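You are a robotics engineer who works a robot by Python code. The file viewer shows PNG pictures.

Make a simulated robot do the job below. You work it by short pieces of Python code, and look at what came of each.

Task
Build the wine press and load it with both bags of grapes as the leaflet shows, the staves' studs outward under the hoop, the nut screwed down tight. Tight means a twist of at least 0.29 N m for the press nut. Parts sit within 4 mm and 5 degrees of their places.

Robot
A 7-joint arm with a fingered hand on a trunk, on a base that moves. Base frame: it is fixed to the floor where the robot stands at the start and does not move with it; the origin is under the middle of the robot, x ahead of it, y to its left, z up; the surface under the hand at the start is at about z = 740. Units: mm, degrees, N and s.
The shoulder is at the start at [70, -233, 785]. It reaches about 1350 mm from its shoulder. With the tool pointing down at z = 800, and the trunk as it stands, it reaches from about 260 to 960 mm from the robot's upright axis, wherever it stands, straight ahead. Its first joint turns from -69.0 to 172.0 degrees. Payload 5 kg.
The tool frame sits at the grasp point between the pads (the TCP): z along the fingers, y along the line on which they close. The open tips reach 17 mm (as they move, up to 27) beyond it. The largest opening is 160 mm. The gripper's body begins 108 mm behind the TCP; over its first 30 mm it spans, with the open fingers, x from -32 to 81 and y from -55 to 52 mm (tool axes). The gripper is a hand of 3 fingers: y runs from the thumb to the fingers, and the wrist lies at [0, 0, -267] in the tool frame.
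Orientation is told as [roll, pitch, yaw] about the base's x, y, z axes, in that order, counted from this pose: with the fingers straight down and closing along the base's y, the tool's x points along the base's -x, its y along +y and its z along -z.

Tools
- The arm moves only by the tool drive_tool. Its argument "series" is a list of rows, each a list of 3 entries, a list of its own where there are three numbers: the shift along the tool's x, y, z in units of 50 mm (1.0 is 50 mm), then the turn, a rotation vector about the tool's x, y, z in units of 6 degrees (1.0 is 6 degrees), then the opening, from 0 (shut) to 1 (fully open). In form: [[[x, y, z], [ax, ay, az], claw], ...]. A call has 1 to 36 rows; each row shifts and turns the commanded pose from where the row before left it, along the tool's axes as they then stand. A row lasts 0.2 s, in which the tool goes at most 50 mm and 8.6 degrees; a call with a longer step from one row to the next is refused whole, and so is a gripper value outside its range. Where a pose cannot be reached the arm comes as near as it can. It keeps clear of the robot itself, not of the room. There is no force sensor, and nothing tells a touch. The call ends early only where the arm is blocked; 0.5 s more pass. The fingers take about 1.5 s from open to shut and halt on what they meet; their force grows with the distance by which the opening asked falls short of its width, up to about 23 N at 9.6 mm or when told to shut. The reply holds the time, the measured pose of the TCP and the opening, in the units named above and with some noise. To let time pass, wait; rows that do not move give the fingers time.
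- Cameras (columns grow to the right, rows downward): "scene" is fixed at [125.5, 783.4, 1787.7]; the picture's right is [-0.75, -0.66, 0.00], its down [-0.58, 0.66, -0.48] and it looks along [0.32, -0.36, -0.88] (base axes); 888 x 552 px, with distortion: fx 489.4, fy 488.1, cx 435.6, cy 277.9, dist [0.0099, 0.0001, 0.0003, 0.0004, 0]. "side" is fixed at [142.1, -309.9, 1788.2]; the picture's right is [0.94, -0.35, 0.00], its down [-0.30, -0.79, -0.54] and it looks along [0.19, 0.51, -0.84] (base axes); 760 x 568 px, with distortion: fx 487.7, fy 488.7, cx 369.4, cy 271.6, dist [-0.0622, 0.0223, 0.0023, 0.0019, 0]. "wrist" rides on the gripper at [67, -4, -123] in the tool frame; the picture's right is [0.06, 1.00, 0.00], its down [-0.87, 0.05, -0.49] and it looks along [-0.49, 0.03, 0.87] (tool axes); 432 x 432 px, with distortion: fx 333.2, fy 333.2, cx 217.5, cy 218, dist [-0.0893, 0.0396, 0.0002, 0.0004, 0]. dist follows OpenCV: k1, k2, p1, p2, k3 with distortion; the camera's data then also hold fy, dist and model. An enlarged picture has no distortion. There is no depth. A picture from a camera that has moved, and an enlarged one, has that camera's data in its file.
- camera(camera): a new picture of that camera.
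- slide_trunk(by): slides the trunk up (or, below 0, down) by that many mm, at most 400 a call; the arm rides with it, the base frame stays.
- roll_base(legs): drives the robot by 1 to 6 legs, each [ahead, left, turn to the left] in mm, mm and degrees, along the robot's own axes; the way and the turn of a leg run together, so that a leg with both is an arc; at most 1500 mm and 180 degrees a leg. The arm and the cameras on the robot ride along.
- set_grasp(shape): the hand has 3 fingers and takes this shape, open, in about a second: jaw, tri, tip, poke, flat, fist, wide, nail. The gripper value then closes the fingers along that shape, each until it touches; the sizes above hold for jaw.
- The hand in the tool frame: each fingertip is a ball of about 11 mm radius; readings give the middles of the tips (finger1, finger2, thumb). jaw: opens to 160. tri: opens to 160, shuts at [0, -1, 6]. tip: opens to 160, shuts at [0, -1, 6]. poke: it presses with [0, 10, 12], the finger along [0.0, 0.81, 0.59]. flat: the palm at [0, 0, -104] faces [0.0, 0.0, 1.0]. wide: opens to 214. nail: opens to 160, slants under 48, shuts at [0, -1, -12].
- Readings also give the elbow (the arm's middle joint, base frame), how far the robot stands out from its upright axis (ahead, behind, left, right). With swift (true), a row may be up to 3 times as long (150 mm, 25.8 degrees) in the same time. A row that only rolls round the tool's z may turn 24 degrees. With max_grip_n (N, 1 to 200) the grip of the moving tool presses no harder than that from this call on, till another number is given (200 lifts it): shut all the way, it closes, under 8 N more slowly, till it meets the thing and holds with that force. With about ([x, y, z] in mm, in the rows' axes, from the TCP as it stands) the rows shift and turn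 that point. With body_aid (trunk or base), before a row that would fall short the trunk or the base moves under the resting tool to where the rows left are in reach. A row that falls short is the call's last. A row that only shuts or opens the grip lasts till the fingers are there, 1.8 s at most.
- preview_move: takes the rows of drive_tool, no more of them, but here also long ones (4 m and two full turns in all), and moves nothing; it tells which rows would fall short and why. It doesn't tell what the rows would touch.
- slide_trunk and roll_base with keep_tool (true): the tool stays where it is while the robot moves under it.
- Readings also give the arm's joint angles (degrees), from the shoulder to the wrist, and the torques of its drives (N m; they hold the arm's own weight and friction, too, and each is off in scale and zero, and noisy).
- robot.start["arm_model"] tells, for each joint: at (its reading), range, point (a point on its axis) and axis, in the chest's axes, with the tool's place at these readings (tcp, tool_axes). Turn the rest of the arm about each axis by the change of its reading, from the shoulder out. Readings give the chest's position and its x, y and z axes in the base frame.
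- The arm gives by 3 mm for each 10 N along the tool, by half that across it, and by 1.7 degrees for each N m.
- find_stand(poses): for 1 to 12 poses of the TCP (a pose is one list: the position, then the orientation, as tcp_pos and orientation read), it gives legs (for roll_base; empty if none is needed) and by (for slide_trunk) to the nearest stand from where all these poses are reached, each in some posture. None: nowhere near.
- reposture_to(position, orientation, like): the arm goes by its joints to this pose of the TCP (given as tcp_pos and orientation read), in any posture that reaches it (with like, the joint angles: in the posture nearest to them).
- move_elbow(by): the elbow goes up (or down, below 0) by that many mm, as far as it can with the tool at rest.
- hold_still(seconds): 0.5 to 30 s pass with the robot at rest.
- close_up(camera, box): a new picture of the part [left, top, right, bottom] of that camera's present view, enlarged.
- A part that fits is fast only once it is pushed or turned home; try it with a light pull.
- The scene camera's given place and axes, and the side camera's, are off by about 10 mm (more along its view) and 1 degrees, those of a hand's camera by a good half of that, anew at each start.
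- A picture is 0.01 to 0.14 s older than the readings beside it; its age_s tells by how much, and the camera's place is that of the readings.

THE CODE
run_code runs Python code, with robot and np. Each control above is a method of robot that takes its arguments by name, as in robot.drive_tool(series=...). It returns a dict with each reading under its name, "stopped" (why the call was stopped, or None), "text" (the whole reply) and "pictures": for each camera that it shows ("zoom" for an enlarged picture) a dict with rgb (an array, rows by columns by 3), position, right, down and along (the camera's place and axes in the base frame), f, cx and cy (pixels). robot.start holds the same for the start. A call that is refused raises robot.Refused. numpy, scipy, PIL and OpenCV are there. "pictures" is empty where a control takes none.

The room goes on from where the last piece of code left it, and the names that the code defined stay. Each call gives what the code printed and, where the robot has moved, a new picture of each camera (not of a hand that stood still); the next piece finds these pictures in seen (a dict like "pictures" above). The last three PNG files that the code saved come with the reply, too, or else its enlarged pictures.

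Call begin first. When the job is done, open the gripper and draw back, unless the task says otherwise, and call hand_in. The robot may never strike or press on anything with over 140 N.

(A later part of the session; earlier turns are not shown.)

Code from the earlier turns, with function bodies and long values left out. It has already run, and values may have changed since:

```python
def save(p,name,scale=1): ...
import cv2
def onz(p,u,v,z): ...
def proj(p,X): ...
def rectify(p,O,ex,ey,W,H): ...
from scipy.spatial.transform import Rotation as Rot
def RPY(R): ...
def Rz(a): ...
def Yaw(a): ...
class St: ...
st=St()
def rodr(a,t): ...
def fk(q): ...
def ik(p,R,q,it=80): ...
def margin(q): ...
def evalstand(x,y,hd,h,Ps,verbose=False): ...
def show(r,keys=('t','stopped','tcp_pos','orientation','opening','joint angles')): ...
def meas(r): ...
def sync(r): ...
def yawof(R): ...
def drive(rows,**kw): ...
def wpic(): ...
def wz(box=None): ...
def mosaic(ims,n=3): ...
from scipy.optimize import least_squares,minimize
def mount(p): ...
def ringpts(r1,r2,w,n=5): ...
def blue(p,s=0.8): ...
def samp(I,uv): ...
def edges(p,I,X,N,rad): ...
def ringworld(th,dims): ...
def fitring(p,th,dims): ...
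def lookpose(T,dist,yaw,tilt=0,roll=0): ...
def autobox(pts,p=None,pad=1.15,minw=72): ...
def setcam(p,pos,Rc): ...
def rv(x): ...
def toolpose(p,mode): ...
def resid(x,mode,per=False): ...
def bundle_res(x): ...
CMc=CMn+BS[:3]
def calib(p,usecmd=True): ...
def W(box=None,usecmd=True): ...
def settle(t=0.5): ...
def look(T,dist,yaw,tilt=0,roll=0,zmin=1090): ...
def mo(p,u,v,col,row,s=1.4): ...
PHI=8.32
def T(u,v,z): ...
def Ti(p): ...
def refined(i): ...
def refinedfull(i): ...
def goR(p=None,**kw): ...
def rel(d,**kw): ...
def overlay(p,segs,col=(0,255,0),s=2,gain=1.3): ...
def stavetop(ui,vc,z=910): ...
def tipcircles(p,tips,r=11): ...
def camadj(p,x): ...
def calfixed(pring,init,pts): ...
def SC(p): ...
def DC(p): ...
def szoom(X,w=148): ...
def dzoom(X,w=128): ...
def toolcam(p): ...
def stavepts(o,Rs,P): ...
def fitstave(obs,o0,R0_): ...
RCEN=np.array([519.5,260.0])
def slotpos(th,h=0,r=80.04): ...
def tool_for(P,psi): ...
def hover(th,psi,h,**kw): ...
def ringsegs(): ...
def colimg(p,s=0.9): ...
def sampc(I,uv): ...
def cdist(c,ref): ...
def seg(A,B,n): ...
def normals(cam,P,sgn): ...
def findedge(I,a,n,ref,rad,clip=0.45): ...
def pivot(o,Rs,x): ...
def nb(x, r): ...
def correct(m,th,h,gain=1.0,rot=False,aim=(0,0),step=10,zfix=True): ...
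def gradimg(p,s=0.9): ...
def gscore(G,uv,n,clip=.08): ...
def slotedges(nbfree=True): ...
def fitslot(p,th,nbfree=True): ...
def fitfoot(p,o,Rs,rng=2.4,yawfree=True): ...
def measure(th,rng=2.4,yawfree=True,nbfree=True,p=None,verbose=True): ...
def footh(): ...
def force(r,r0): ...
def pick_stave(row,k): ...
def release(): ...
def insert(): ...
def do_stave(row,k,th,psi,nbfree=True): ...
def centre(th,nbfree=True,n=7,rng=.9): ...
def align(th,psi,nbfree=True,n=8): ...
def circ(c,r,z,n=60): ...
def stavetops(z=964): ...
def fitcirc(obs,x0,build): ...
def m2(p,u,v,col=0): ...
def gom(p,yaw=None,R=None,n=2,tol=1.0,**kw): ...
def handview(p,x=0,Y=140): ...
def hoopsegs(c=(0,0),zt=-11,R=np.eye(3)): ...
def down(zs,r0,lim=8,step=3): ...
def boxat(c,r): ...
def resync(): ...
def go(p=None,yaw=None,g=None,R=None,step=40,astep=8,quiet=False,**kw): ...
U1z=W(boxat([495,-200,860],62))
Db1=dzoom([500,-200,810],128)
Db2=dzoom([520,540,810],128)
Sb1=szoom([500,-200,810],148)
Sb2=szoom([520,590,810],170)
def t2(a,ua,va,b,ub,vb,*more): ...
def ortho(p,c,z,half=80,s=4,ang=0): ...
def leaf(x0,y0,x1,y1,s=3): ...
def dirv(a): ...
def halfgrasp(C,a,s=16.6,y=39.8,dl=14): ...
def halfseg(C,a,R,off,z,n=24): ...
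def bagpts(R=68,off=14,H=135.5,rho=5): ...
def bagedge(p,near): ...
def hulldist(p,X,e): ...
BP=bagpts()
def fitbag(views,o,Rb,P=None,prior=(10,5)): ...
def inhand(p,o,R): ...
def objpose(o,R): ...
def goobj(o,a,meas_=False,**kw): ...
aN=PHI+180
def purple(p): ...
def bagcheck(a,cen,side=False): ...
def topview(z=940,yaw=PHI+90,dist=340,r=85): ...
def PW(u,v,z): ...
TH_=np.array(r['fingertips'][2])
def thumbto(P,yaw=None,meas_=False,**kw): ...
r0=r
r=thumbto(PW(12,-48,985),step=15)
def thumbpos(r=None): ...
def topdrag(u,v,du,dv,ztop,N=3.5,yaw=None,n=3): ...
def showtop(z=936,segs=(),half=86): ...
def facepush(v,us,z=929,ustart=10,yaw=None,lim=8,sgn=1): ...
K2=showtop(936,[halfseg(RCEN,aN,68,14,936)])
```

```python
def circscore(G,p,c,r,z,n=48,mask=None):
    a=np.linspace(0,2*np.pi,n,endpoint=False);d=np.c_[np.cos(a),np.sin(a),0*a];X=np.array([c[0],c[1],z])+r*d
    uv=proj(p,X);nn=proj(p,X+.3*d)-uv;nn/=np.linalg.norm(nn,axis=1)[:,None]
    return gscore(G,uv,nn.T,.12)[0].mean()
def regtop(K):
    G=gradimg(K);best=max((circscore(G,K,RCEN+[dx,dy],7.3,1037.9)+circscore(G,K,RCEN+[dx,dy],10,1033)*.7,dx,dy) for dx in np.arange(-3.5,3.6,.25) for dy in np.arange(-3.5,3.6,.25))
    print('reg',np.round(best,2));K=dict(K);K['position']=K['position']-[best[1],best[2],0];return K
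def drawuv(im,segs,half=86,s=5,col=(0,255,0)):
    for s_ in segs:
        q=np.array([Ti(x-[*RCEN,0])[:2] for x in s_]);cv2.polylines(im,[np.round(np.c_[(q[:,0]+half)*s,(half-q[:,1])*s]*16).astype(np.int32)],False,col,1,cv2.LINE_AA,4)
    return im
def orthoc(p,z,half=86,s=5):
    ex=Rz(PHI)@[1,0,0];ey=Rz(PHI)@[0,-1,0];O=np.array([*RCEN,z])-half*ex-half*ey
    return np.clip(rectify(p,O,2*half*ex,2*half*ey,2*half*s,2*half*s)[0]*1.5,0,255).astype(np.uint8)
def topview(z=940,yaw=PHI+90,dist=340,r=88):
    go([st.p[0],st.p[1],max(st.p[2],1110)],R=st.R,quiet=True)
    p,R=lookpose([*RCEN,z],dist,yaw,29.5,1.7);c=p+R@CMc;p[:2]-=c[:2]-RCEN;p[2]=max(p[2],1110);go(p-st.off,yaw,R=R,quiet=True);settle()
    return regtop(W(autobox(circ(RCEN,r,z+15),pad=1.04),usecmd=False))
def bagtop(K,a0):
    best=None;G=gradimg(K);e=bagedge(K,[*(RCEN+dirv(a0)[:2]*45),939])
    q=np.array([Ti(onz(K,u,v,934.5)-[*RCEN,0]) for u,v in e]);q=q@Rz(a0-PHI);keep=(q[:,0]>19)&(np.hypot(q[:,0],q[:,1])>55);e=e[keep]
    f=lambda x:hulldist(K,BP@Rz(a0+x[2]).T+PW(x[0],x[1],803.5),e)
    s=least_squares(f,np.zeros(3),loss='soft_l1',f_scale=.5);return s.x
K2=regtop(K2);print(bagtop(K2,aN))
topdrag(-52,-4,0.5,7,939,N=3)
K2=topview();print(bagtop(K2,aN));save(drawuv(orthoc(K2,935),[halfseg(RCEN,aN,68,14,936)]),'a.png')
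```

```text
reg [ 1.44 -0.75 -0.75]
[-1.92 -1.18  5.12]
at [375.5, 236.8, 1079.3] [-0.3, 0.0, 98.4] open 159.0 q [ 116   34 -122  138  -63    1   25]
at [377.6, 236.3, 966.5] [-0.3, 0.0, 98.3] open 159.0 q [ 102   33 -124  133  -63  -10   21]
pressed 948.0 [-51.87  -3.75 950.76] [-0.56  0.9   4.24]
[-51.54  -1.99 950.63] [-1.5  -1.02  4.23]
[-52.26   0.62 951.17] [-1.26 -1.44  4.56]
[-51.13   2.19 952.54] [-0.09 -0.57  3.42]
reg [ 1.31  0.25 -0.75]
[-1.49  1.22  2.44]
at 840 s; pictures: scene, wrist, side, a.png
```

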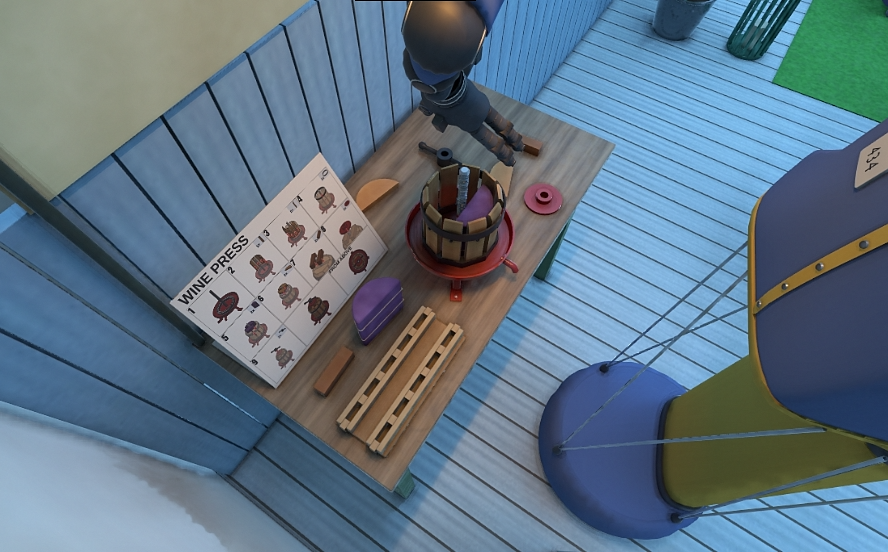

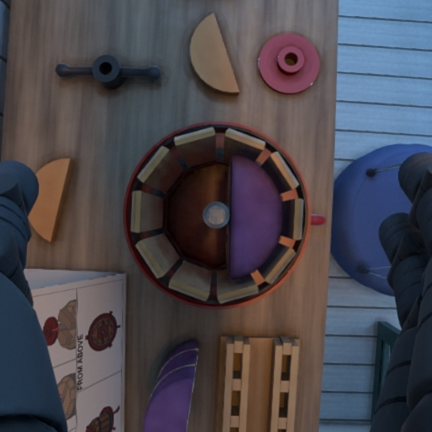

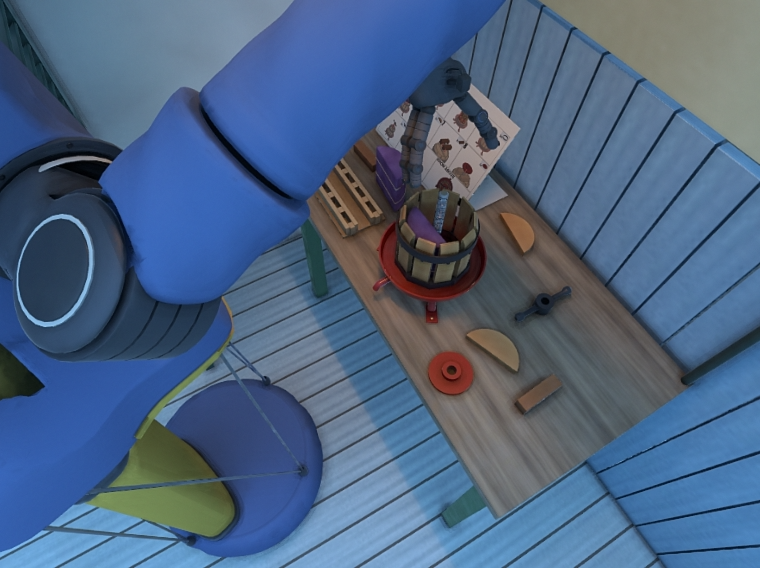

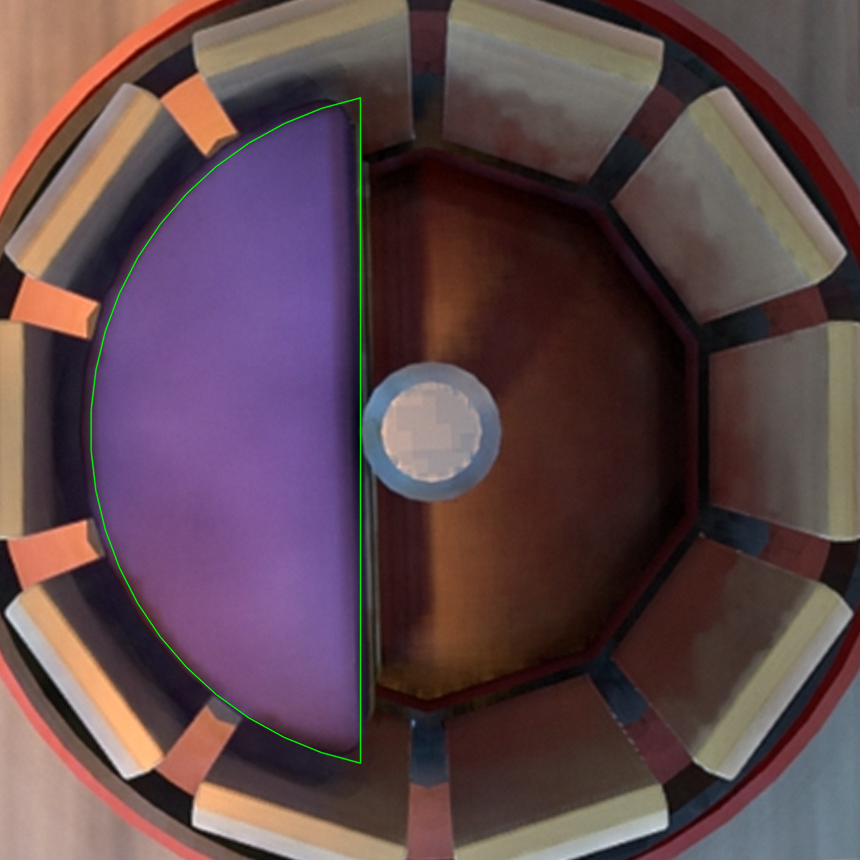

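```python
o1,R1,ims,q=fitbag([Db2,Sb2],np.array([493.,533,739.5]),Rz(2.2));print(o1,Rot.from_matrix(R1).as_euler('xyz',degrees=True),q)
CB=o1[:2]+(R1@[0,0,120])[:2];aB=Rot.from_matrix(R1).as_euler('xyz',degrees=True)[2]
pg,yg=halfgrasp(CB,aB,s=17.5);yg+=360
go([520,400,1120],180,g=0.56,quiet=True)
gom([pg[0],pg[1],1000],yg,R=Yaw(yg),n=0)
r0=gom([pg[0],pg[1],905])
X1=W();o1,R1,ims,q=fitbag([X1,Db2,Sb2],o1,R1);print(o1,Rot.from_matrix(R1).as_euler('xyz',degrees=True),q)
save(overlay(X1,[halfseg(CB,aB,68,14,872)]+tipcircles(X1,r0['fingertips'])),'a.png')
```

```text
[493.14 533.43 740.11] [-0.04 -0.11  2.46] [0.35, 0.26]
at [532.4, 554.0, 1001.1] [0.3, 0.0, -101.9] open 89.3 q [ 110    3 -131   90  -50   19 -146]
at [533.1, 552.2, 902.9] [0.2, 0.0, -101.4] open 89.3 q [ 102    1 -134   86  -47   14 -148]
[493.05 533.24 740.48] [-0.22 -0.15  2.39] [0.36, 0.39, 0.22]
at 850 s; pictures: scene, wrist, side, a.png
```

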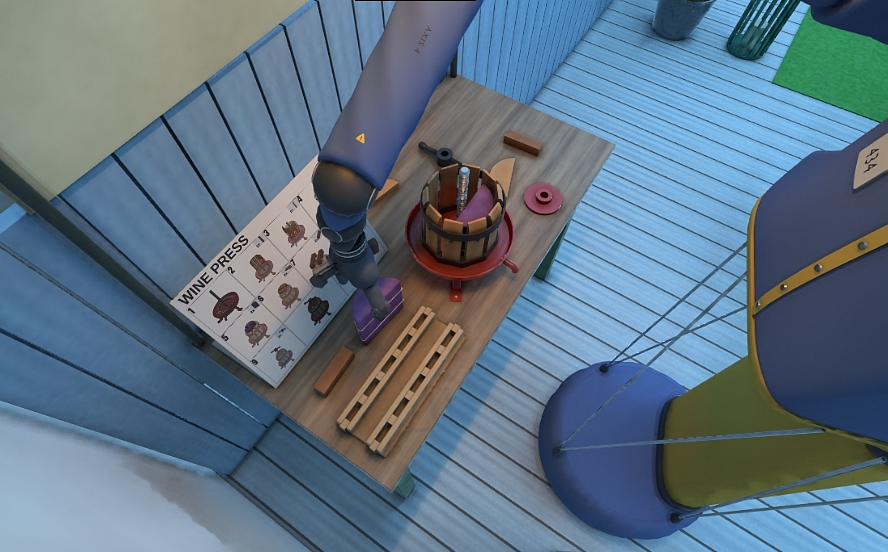

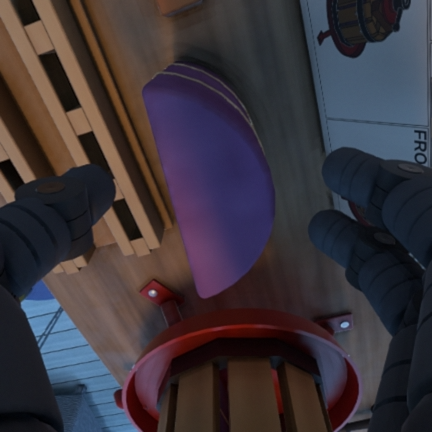

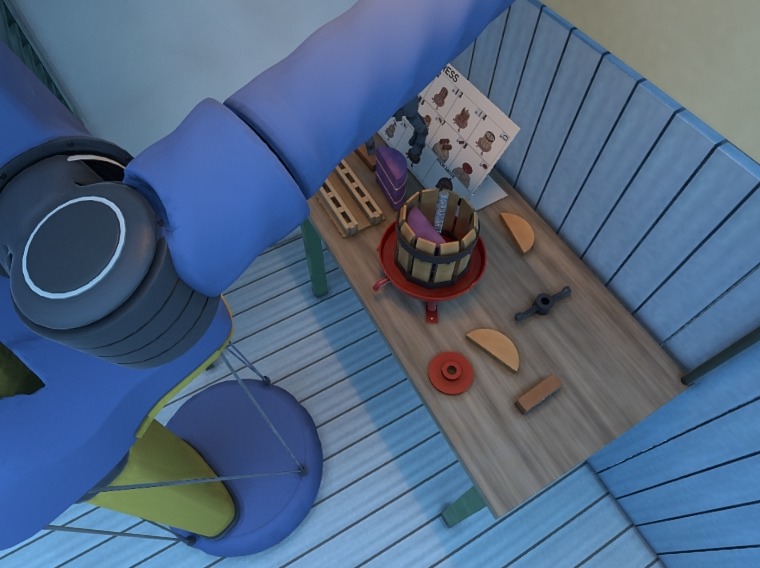

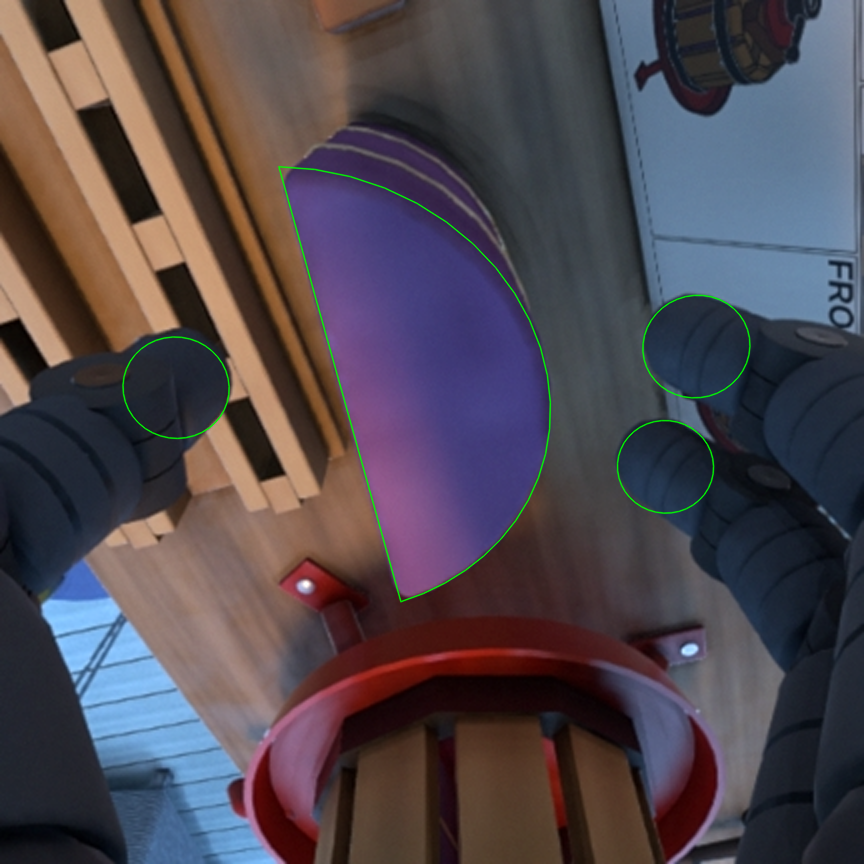

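```python
pg2=pg+dirv(aB-14)*2.0
r0=gom([pg2[0],pg2[1],872],step=10)
for g in (0.42,0.37,0.34,0.30,0.25,0.0):
    goR(g=g,max_grip_n=200,quiet=True)
r=settle();print(r['opening'],r['fingertips'],force(r,r0))
w=W();st.bo,st.bR=inhand(w,np.array([*CB,740]),Rz(aB))
rel([0,0,10],step=2.5,quiet=True);rel([0,0,20],step=4,quiet=True);r=settle(1.0);print(r['opening'],r['fingertips'],force(r,r0))
def bagcheck(a,cen,side=False,prior=(4,3)):
    w=W(usecmd=False);o=w['tp']+w['tR']@st.bo;R=w['tR']@st.bR;views=[w,szoom(o+R@[38,0,80],190)]
    if side: views.append(dzoom(o+R@[38,0,80],150))
    o,R,ims,q=fitbag(views,o,R,prior=prior);st.bo,st.bR=inhand(w,o,R)
    print('bag at',Ti(o-[*cen,0]),'rot',Rot.from_matrix(Rz(-a)@R).as_rotvec(degrees=True),q,'tips',[(st.bR.T@(np.array(t)-st.bo)).round(1) for t in st.last['fingertips']])
    return o,R,ims
o,R,ims=bagcheck(aB,CB,True);save(mosaic(ims,3),'b.png')
```

```text
at [533.9, 552.1, 871.5] [0.2, 0.0, -101.4] open 89.3 q [ 100    1 -135   84  -46   14 -149]
47.9 [[14.8, 28.0, 5.4], [-15.4, 38.0, 7.0], [0.3, -36.0, 4.9]] [1.09 1.51 0.21]
47.9 [[14.8, 28.0, 5.4], [-15.4, 38.0, 7.0], [0.3, -36.0, 4.9]] [-0.37 -0.52 -5.83]
bag at [  2.61   6.81 768.97] rot [ 2.58 -0.34 -2.5 ] [0.54, 0.91, 0.61] tips [array([ 71.1,  25.4, 126.3]), array([ 74.9,  -6.2, 126. ]), array([  5.5,  23.9, 126.8])]
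at 862 s; pictures: scene, wrist, side
```

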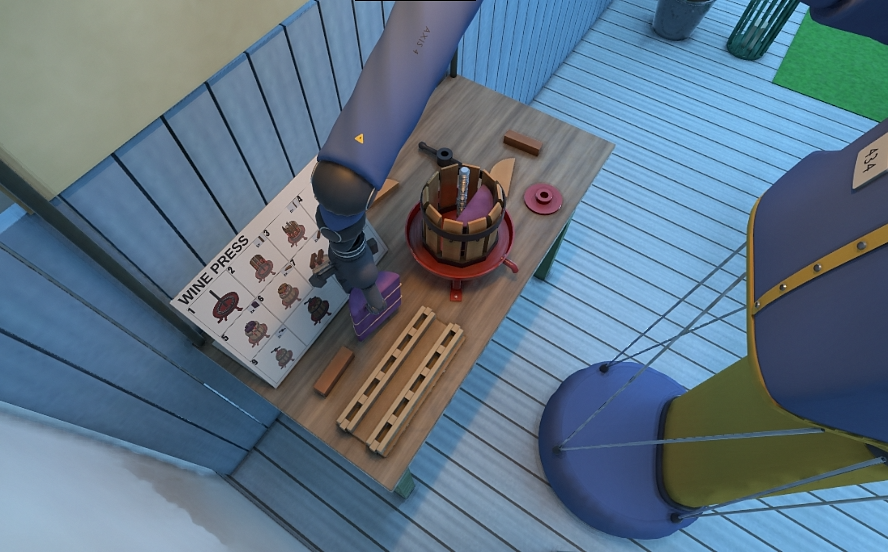

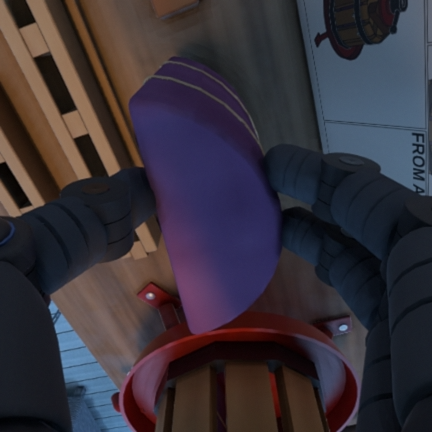

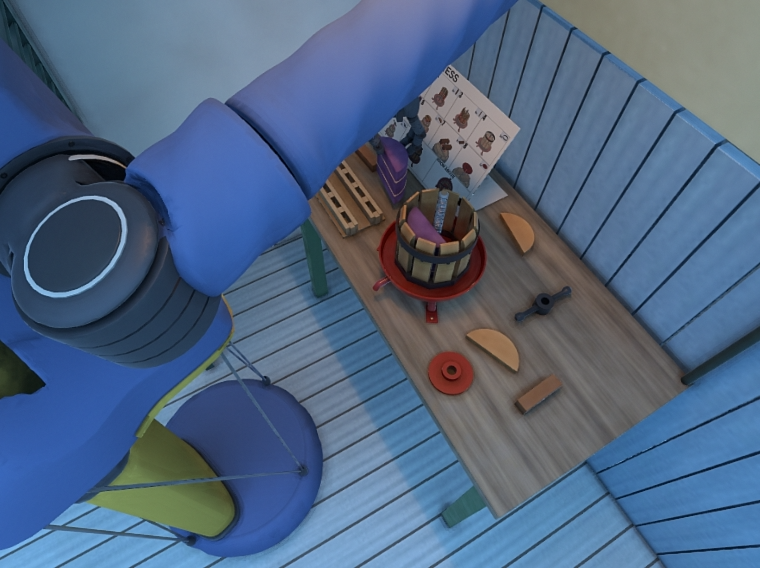

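```python
aF=PHI-5
goobj([*(CB+[5,0]),992],aB,step=18,astep=4,quiet=True)
goobj([*(RCEN+dirv(PHI)[:2]*16+dirv(PHI+90)[:2]*110),992],aF,step=18,astep=4,quiet=True)
goobj([*(RCEN+dirv(PHI)[:2]*14),990],aF,True,step=15,astep=4,n=0)
o,R,ims=bagcheck(aF,RCEN,True);save(mosaic(ims,3),'a.png')
```

```text
at [572.5, 282.5, 1123.3] [0.7, -2.4, -98.5] open 47.2 q [ 122   30 -131  113  -61   17 -160]
bag at [ 14.85   1.33 988.72] rot [ 0.53 -0.87 -1.54] [1.46, 1.25, 1.74] tips [array([ 70.9,  27.2, 127.1]), array([ 75.4,  -4.3, 127.1]), array([  5.4,  24.3, 128.5])]
at 870 s; pictures: scene, wrist, side
```

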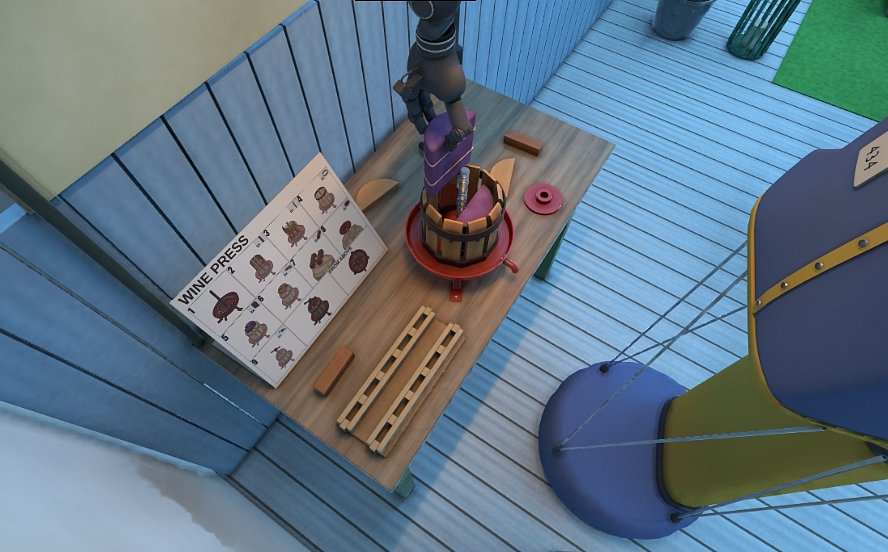

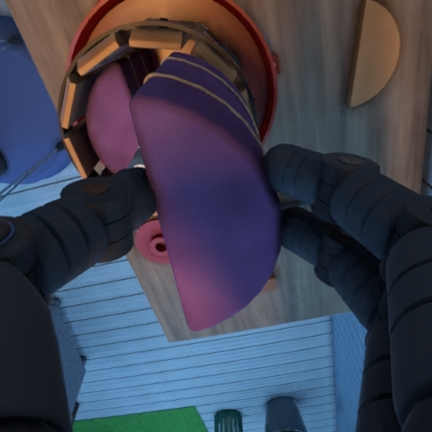

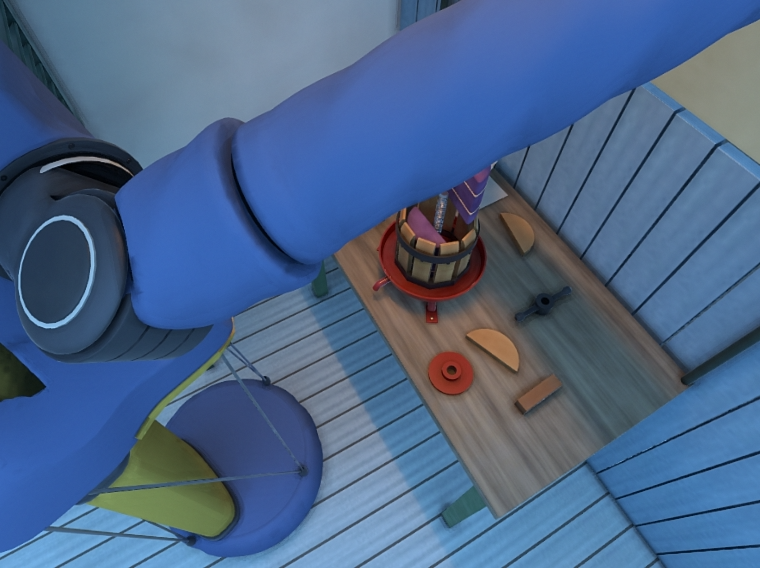

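```python
goobj([*RCEN,974],aF,True,step=8,astep=2,n=1)
o,R,ims=bagcheck(aF,RCEN,True,prior=(3,1.5));save(mosaic(ims,2),'a.png')
```

```text
at [557.9, 279.5, 1107.3] [-0.1, -3.0, -97.1] open 46.9 q [ 121   30 -131  114  -60   16 -160]
bag at [  0.75   0.5  973.61] rot [ 0.03 -0.31 -0.3 ] [1.23, 1.65, 9.97] tips [array([ 70.6,  25.9, 127. ]), array([ 75.1,  -5.6, 126.9]), array([  5. ,  22.9, 128.6])]
at 872 s; pictures: scene, wrist, side, a.png
```

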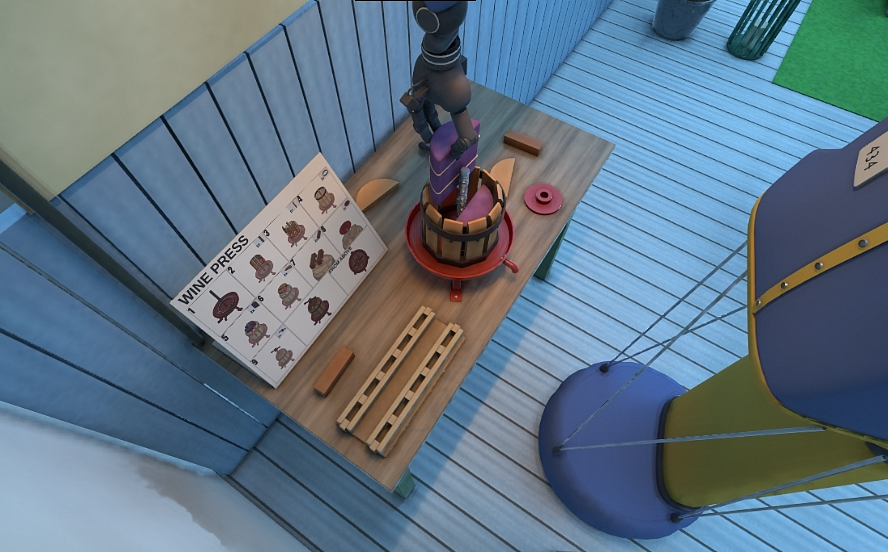

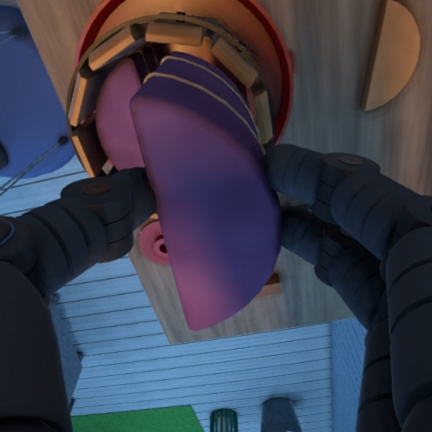

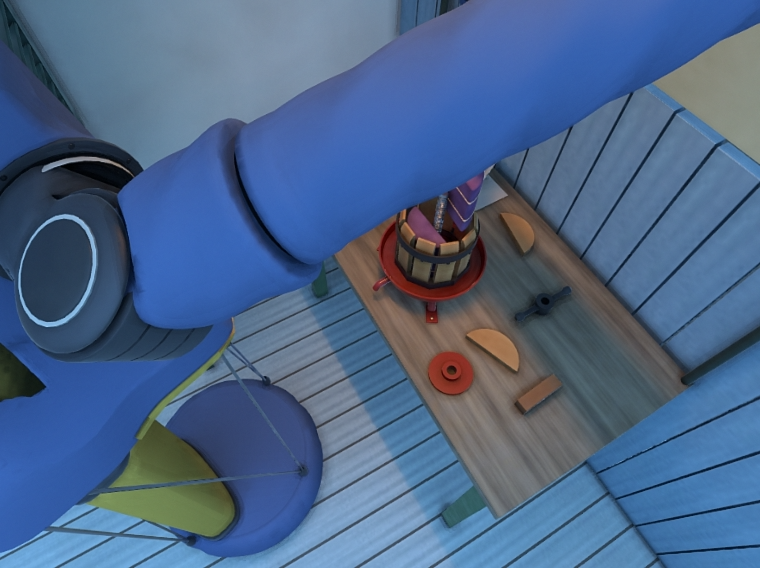

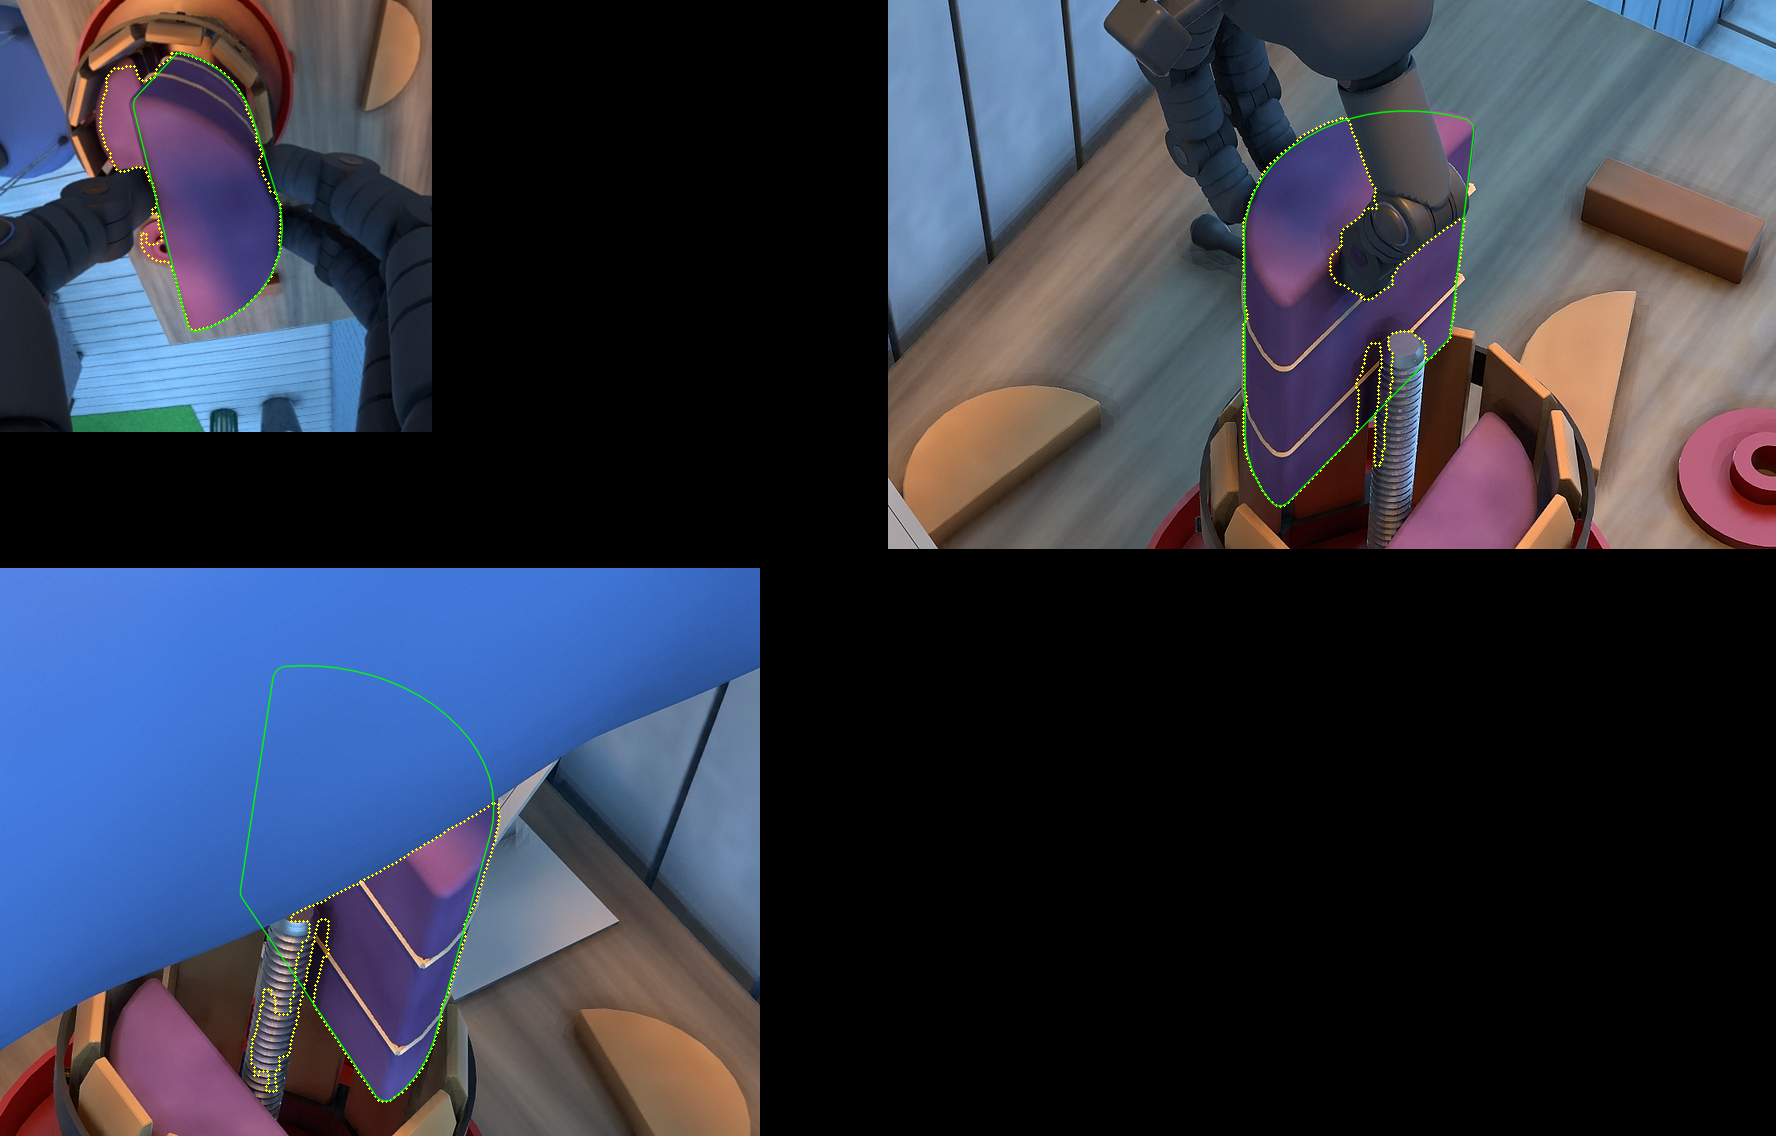

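```python
tc=RCEN+Rz(PHI)[:2,:2]@[-0.7,1.0]
goobj([*tc,970],aF,False,step=8,astep=2,quiet=True);r0=settle();okk=True
for z in (955,930,910,890,870,858):
    goobj([*tc,z],aF,False,step=7,quiet=True);r=settle();F=force(r,r0);print(z,r['tcp_pos'],F,r['opening']);r0=r
    if F[2]>3 or np.hypot(*F[:2])>4: okk=False;break
if okk:
    for i in range(9):
        rel([0,0,-1.5],quiet=True);r=settle();F=force(r,r0);print(r['tcp_pos'],F)
        if F[2]>1.8: break
w=W(usecmd=False);print([w['tp']+w['tR']@t for t in r['fingertips']],'bag foot',Ti(w['tp']+w['tR']@st.bo-[*RCEN,0]))
save(szoom([530,265,970],170),'b.png')
```

```text
955 [558.1, 282.7, 1089.2] [ 1.75  0.09 -1.89] 46.9
930 [557.1, 279.5, 1065.0] [ 0.42 -0.3  -0.36] 46.9
910 [557.6, 280.5, 1045.2] [ 1.76 -0.77 -2.61] 46.9
890 [558.3, 279.4, 1025.5] [ 0.87  0.8  -0.37] 46.5
870 [559.9, 280.3, 1003.7] [ 1.09  0.08 -1.71] 46.5
858 [557.9, 279.6, 991.2] [ 0.76 -0.15 -1.6 ] 46.5
[557.0, 279.9, 991.5] [-0.45  0.43  0.9 ]
[557.9, 279.6, 988.6] [-0.67  0.3   1.13]
[558.4, 281.1, 987.2] [-0.77  0.15  1.37]
[558.2, 281.4, 985.6] [-0.51  0.3   0.67]
[557.8, 280.6, 984.9] [-0.59 -0.25  2.29]
[array([587.94, 289.78, 978.52]), array([593.87, 258.73, 979.5 ]), array([522.65, 283.3 , 979.72])] bag foot [  0.26   0.06 851.06]
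at 888 s; pictures: scene, wrist, side, b.png
```

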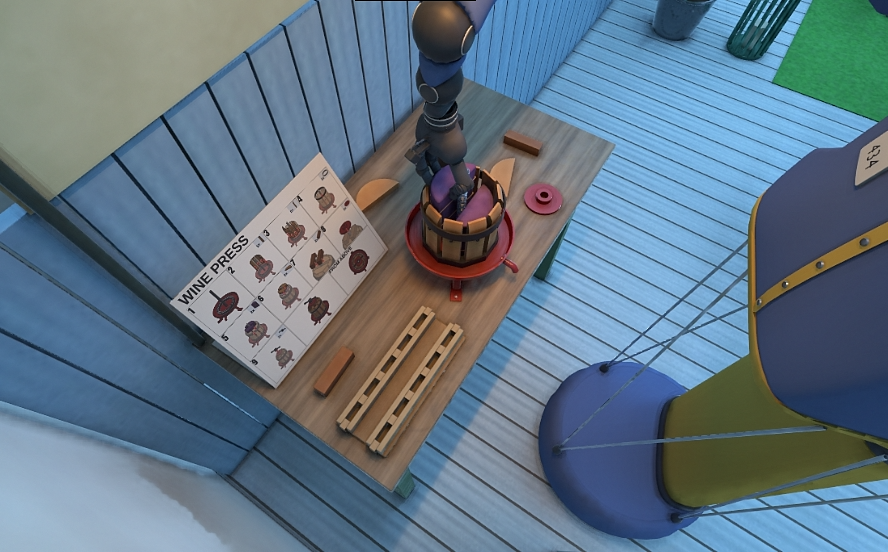

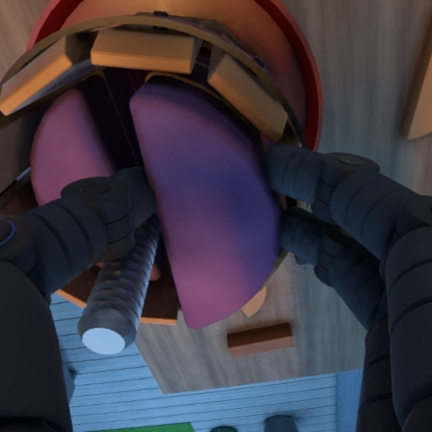

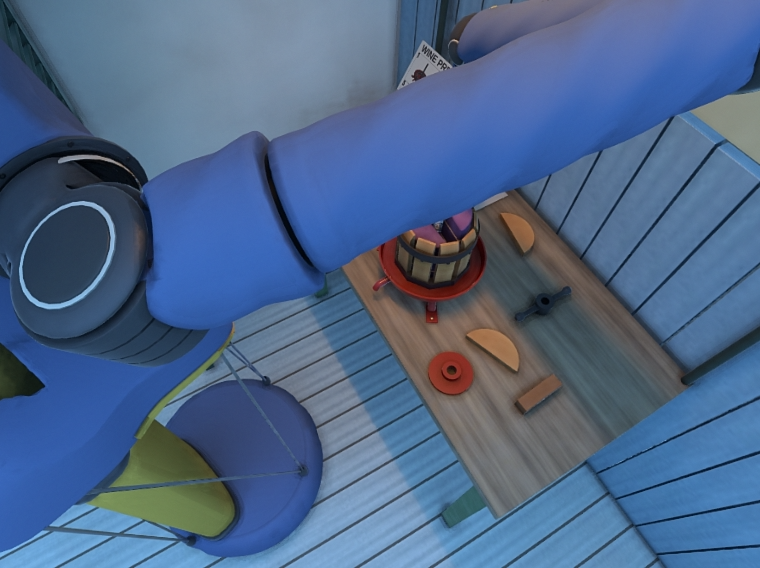

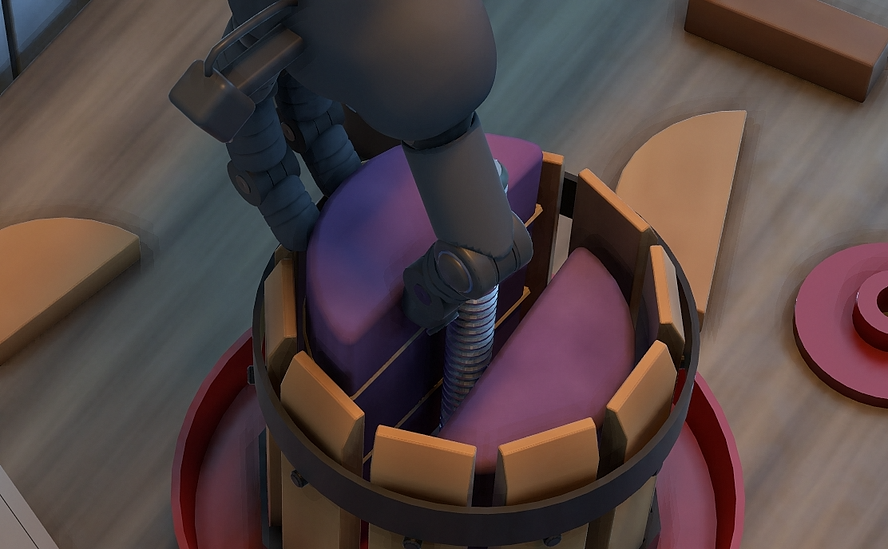

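```python
rel([0,0,0.8],quiet=True)
goR(g=0.47,quiet=True);r=settle(1.0);print(r['opening'],force(r,r0))
rel([*(dirv(PHI+90)[:2]*3),30],step=8,quiet=True);goR([st.p[0],st.p[1],1110],quiet=True)
goR(g=1.0,quiet=True)
K2=topview();print(bagtop(K2,aN),bagtop(K2,PHI));save(drawuv(orthoc(K2,935),[halfseg(RCEN,a,68,14,936) for a in (aN,PHI)]),'a.png')
```

```text
74.3 [-0.89  0.11  8.27]
reg [ 1.02  0.   -0.25]
[-1.43  1.42 -1.79] [-2.64  1.73 -0.16]
at 900 s; pictures: scene, wrist, side, a.png
```

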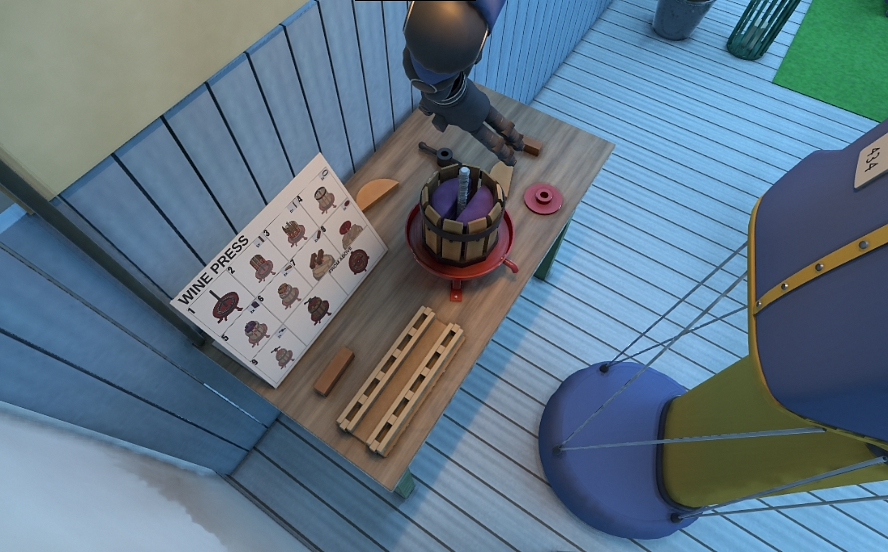

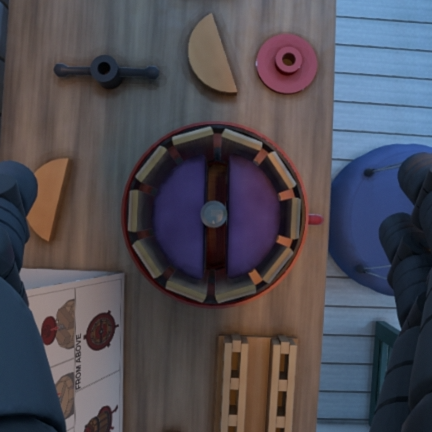

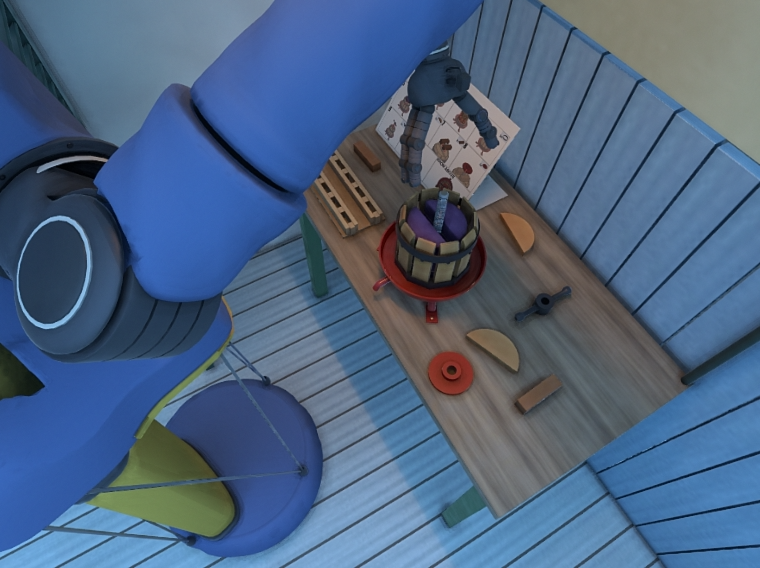

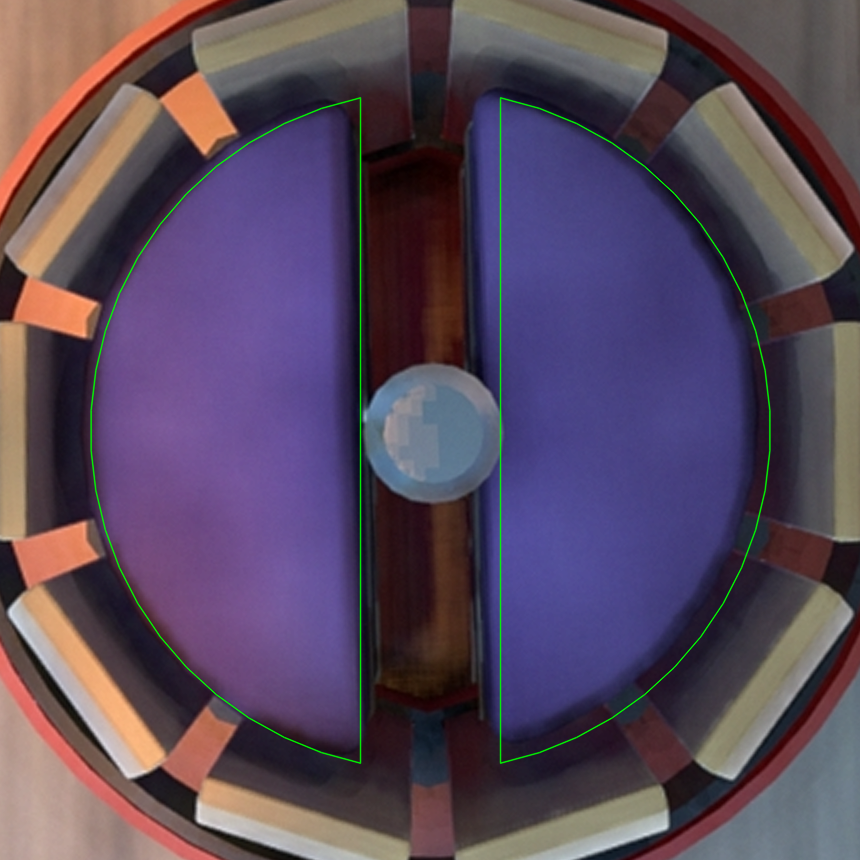

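```python
go([500,260,1125],PHI+20,quiet=True)
topdrag(27,8,4.5,-4.5,939,N=6,yaw=PHI-30)
K2=topview();print(bagtop(K2,aN),bagtop(K2,PHI));save(drawuv(orthoc(K2,935),[halfseg(RCEN,a,68,14,936) for a in (aN,PHI)]),'a.png')
```

```text
at [577.9, 358.5, 1080.8] [0.0, -0.2, -21.7] open 158.7 q [ 111   28 -120  105  -66   12  122]
at [580.6, 358.0, 965.6] [0.1, -0.2, -21.7] open 158.7 q [ 102   26 -124  102  -60    5  121]
pressed 947.0 [ 27.83  10.45 949.77] [-0.75  0.5   6.57]
[ 29.35   9.83 950.13] [-0.1   1.87  4.88]
[ 31.23   8.38 950.92] [0.43 3.22 6.21]
[ 31.1    4.75 949.85] [0.27 3.54 6.09]
reg [ 0.92  0.   -0.5 ]
[-1.46  1.81  0.67] [-0.57  0.66  2.44]
at 932 s; pictures: scene, wrist, side, a.png
```

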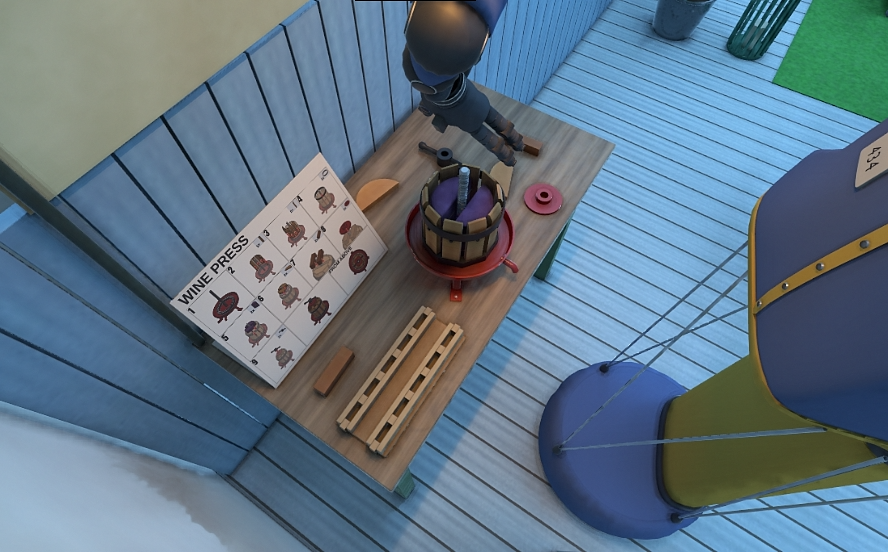

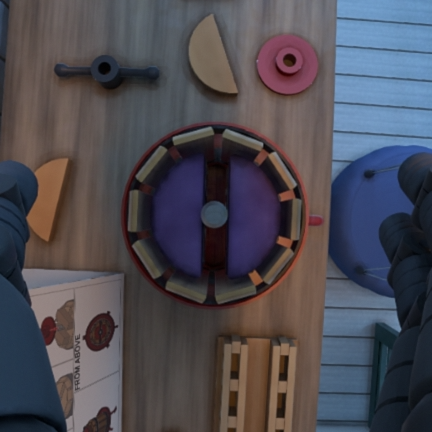

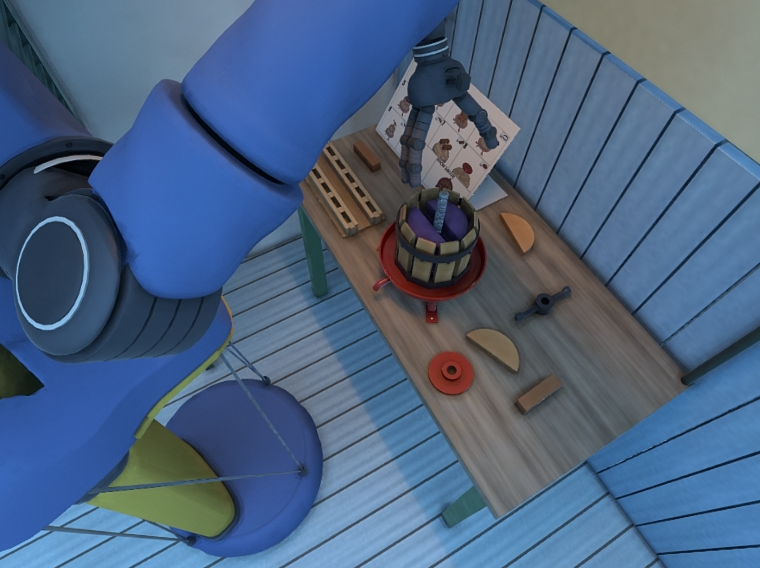

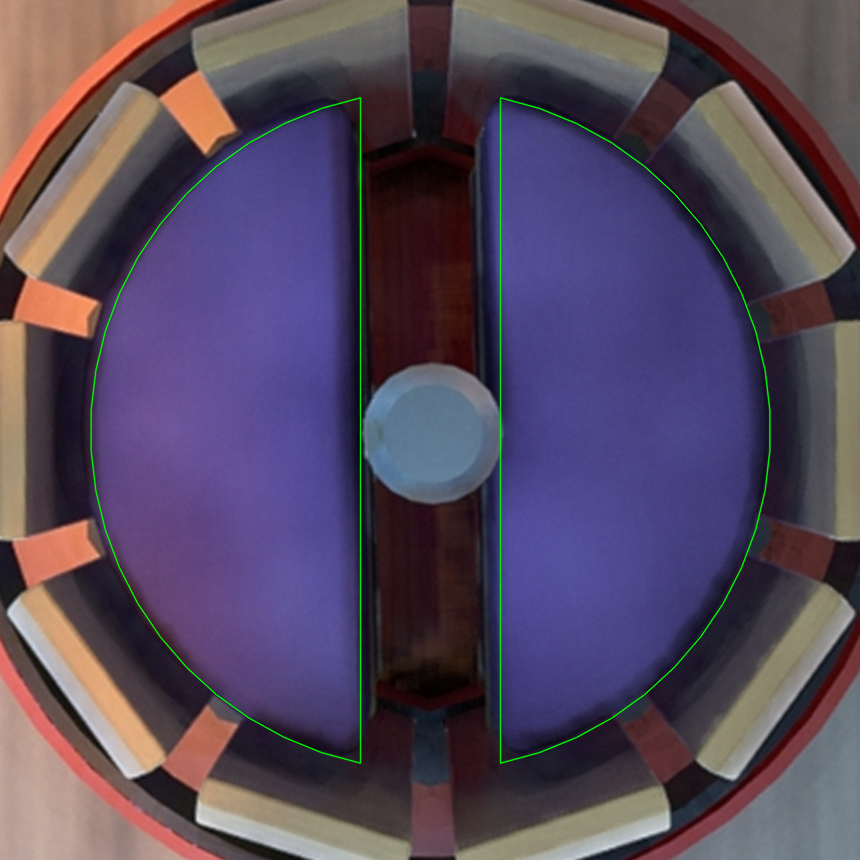

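```python
views=[U1z,Db1,Sb1];Es=[bagedge(p,np.array([483,-200,800.])) for p in views]
def fb(x):
    P=bagpts(x[3],x[4],x[5],x[6]);X=P@Rz(x[2]).T+[x[0],x[1],x[7]]
    return np.concatenate([hulldist(p,X,e) for p,e in zip(views,Es)])
s=least_squares(fb,[515.2,-180.3,210.9,68,14,135.5,5,739.5],loss='cauchy',f_scale=.5,diff_step=1e-3);print(s.x,np.median(np.abs(s.fun)))
# half board on the right
HA=np.array([554.9,-0.5])-dirv(28.5)[:2]*12.4;aH=28.5
go([560,120,1120],PHI+40,quiet=True)
look([*(HA+dirv(aH)[:2]*35),756],300,aH-104+360-360+0 if False else 40,20,zmin=880)
Hh=W(boxat([*(HA+dirv(aH)[:2]*35),756],62),usecmd=False)
save(overlay(Hh,[halfseg(HA,aH,69.85,12.4,756)]),'a.png')
```

```text
[ 514.48 -180.76  210.8    67.51   12.79  135.56    5.42  739.48] 0.2773025992585245
go [557.3  -11.19 915.26] 40 err [5.3  0.89 0.84] [-0.08 -0.2  -0.13] open 159.1 q [ 104   51 -134  107  -72   11   36]
at 937 s; pictures: scene, wrist, side, a.png
```

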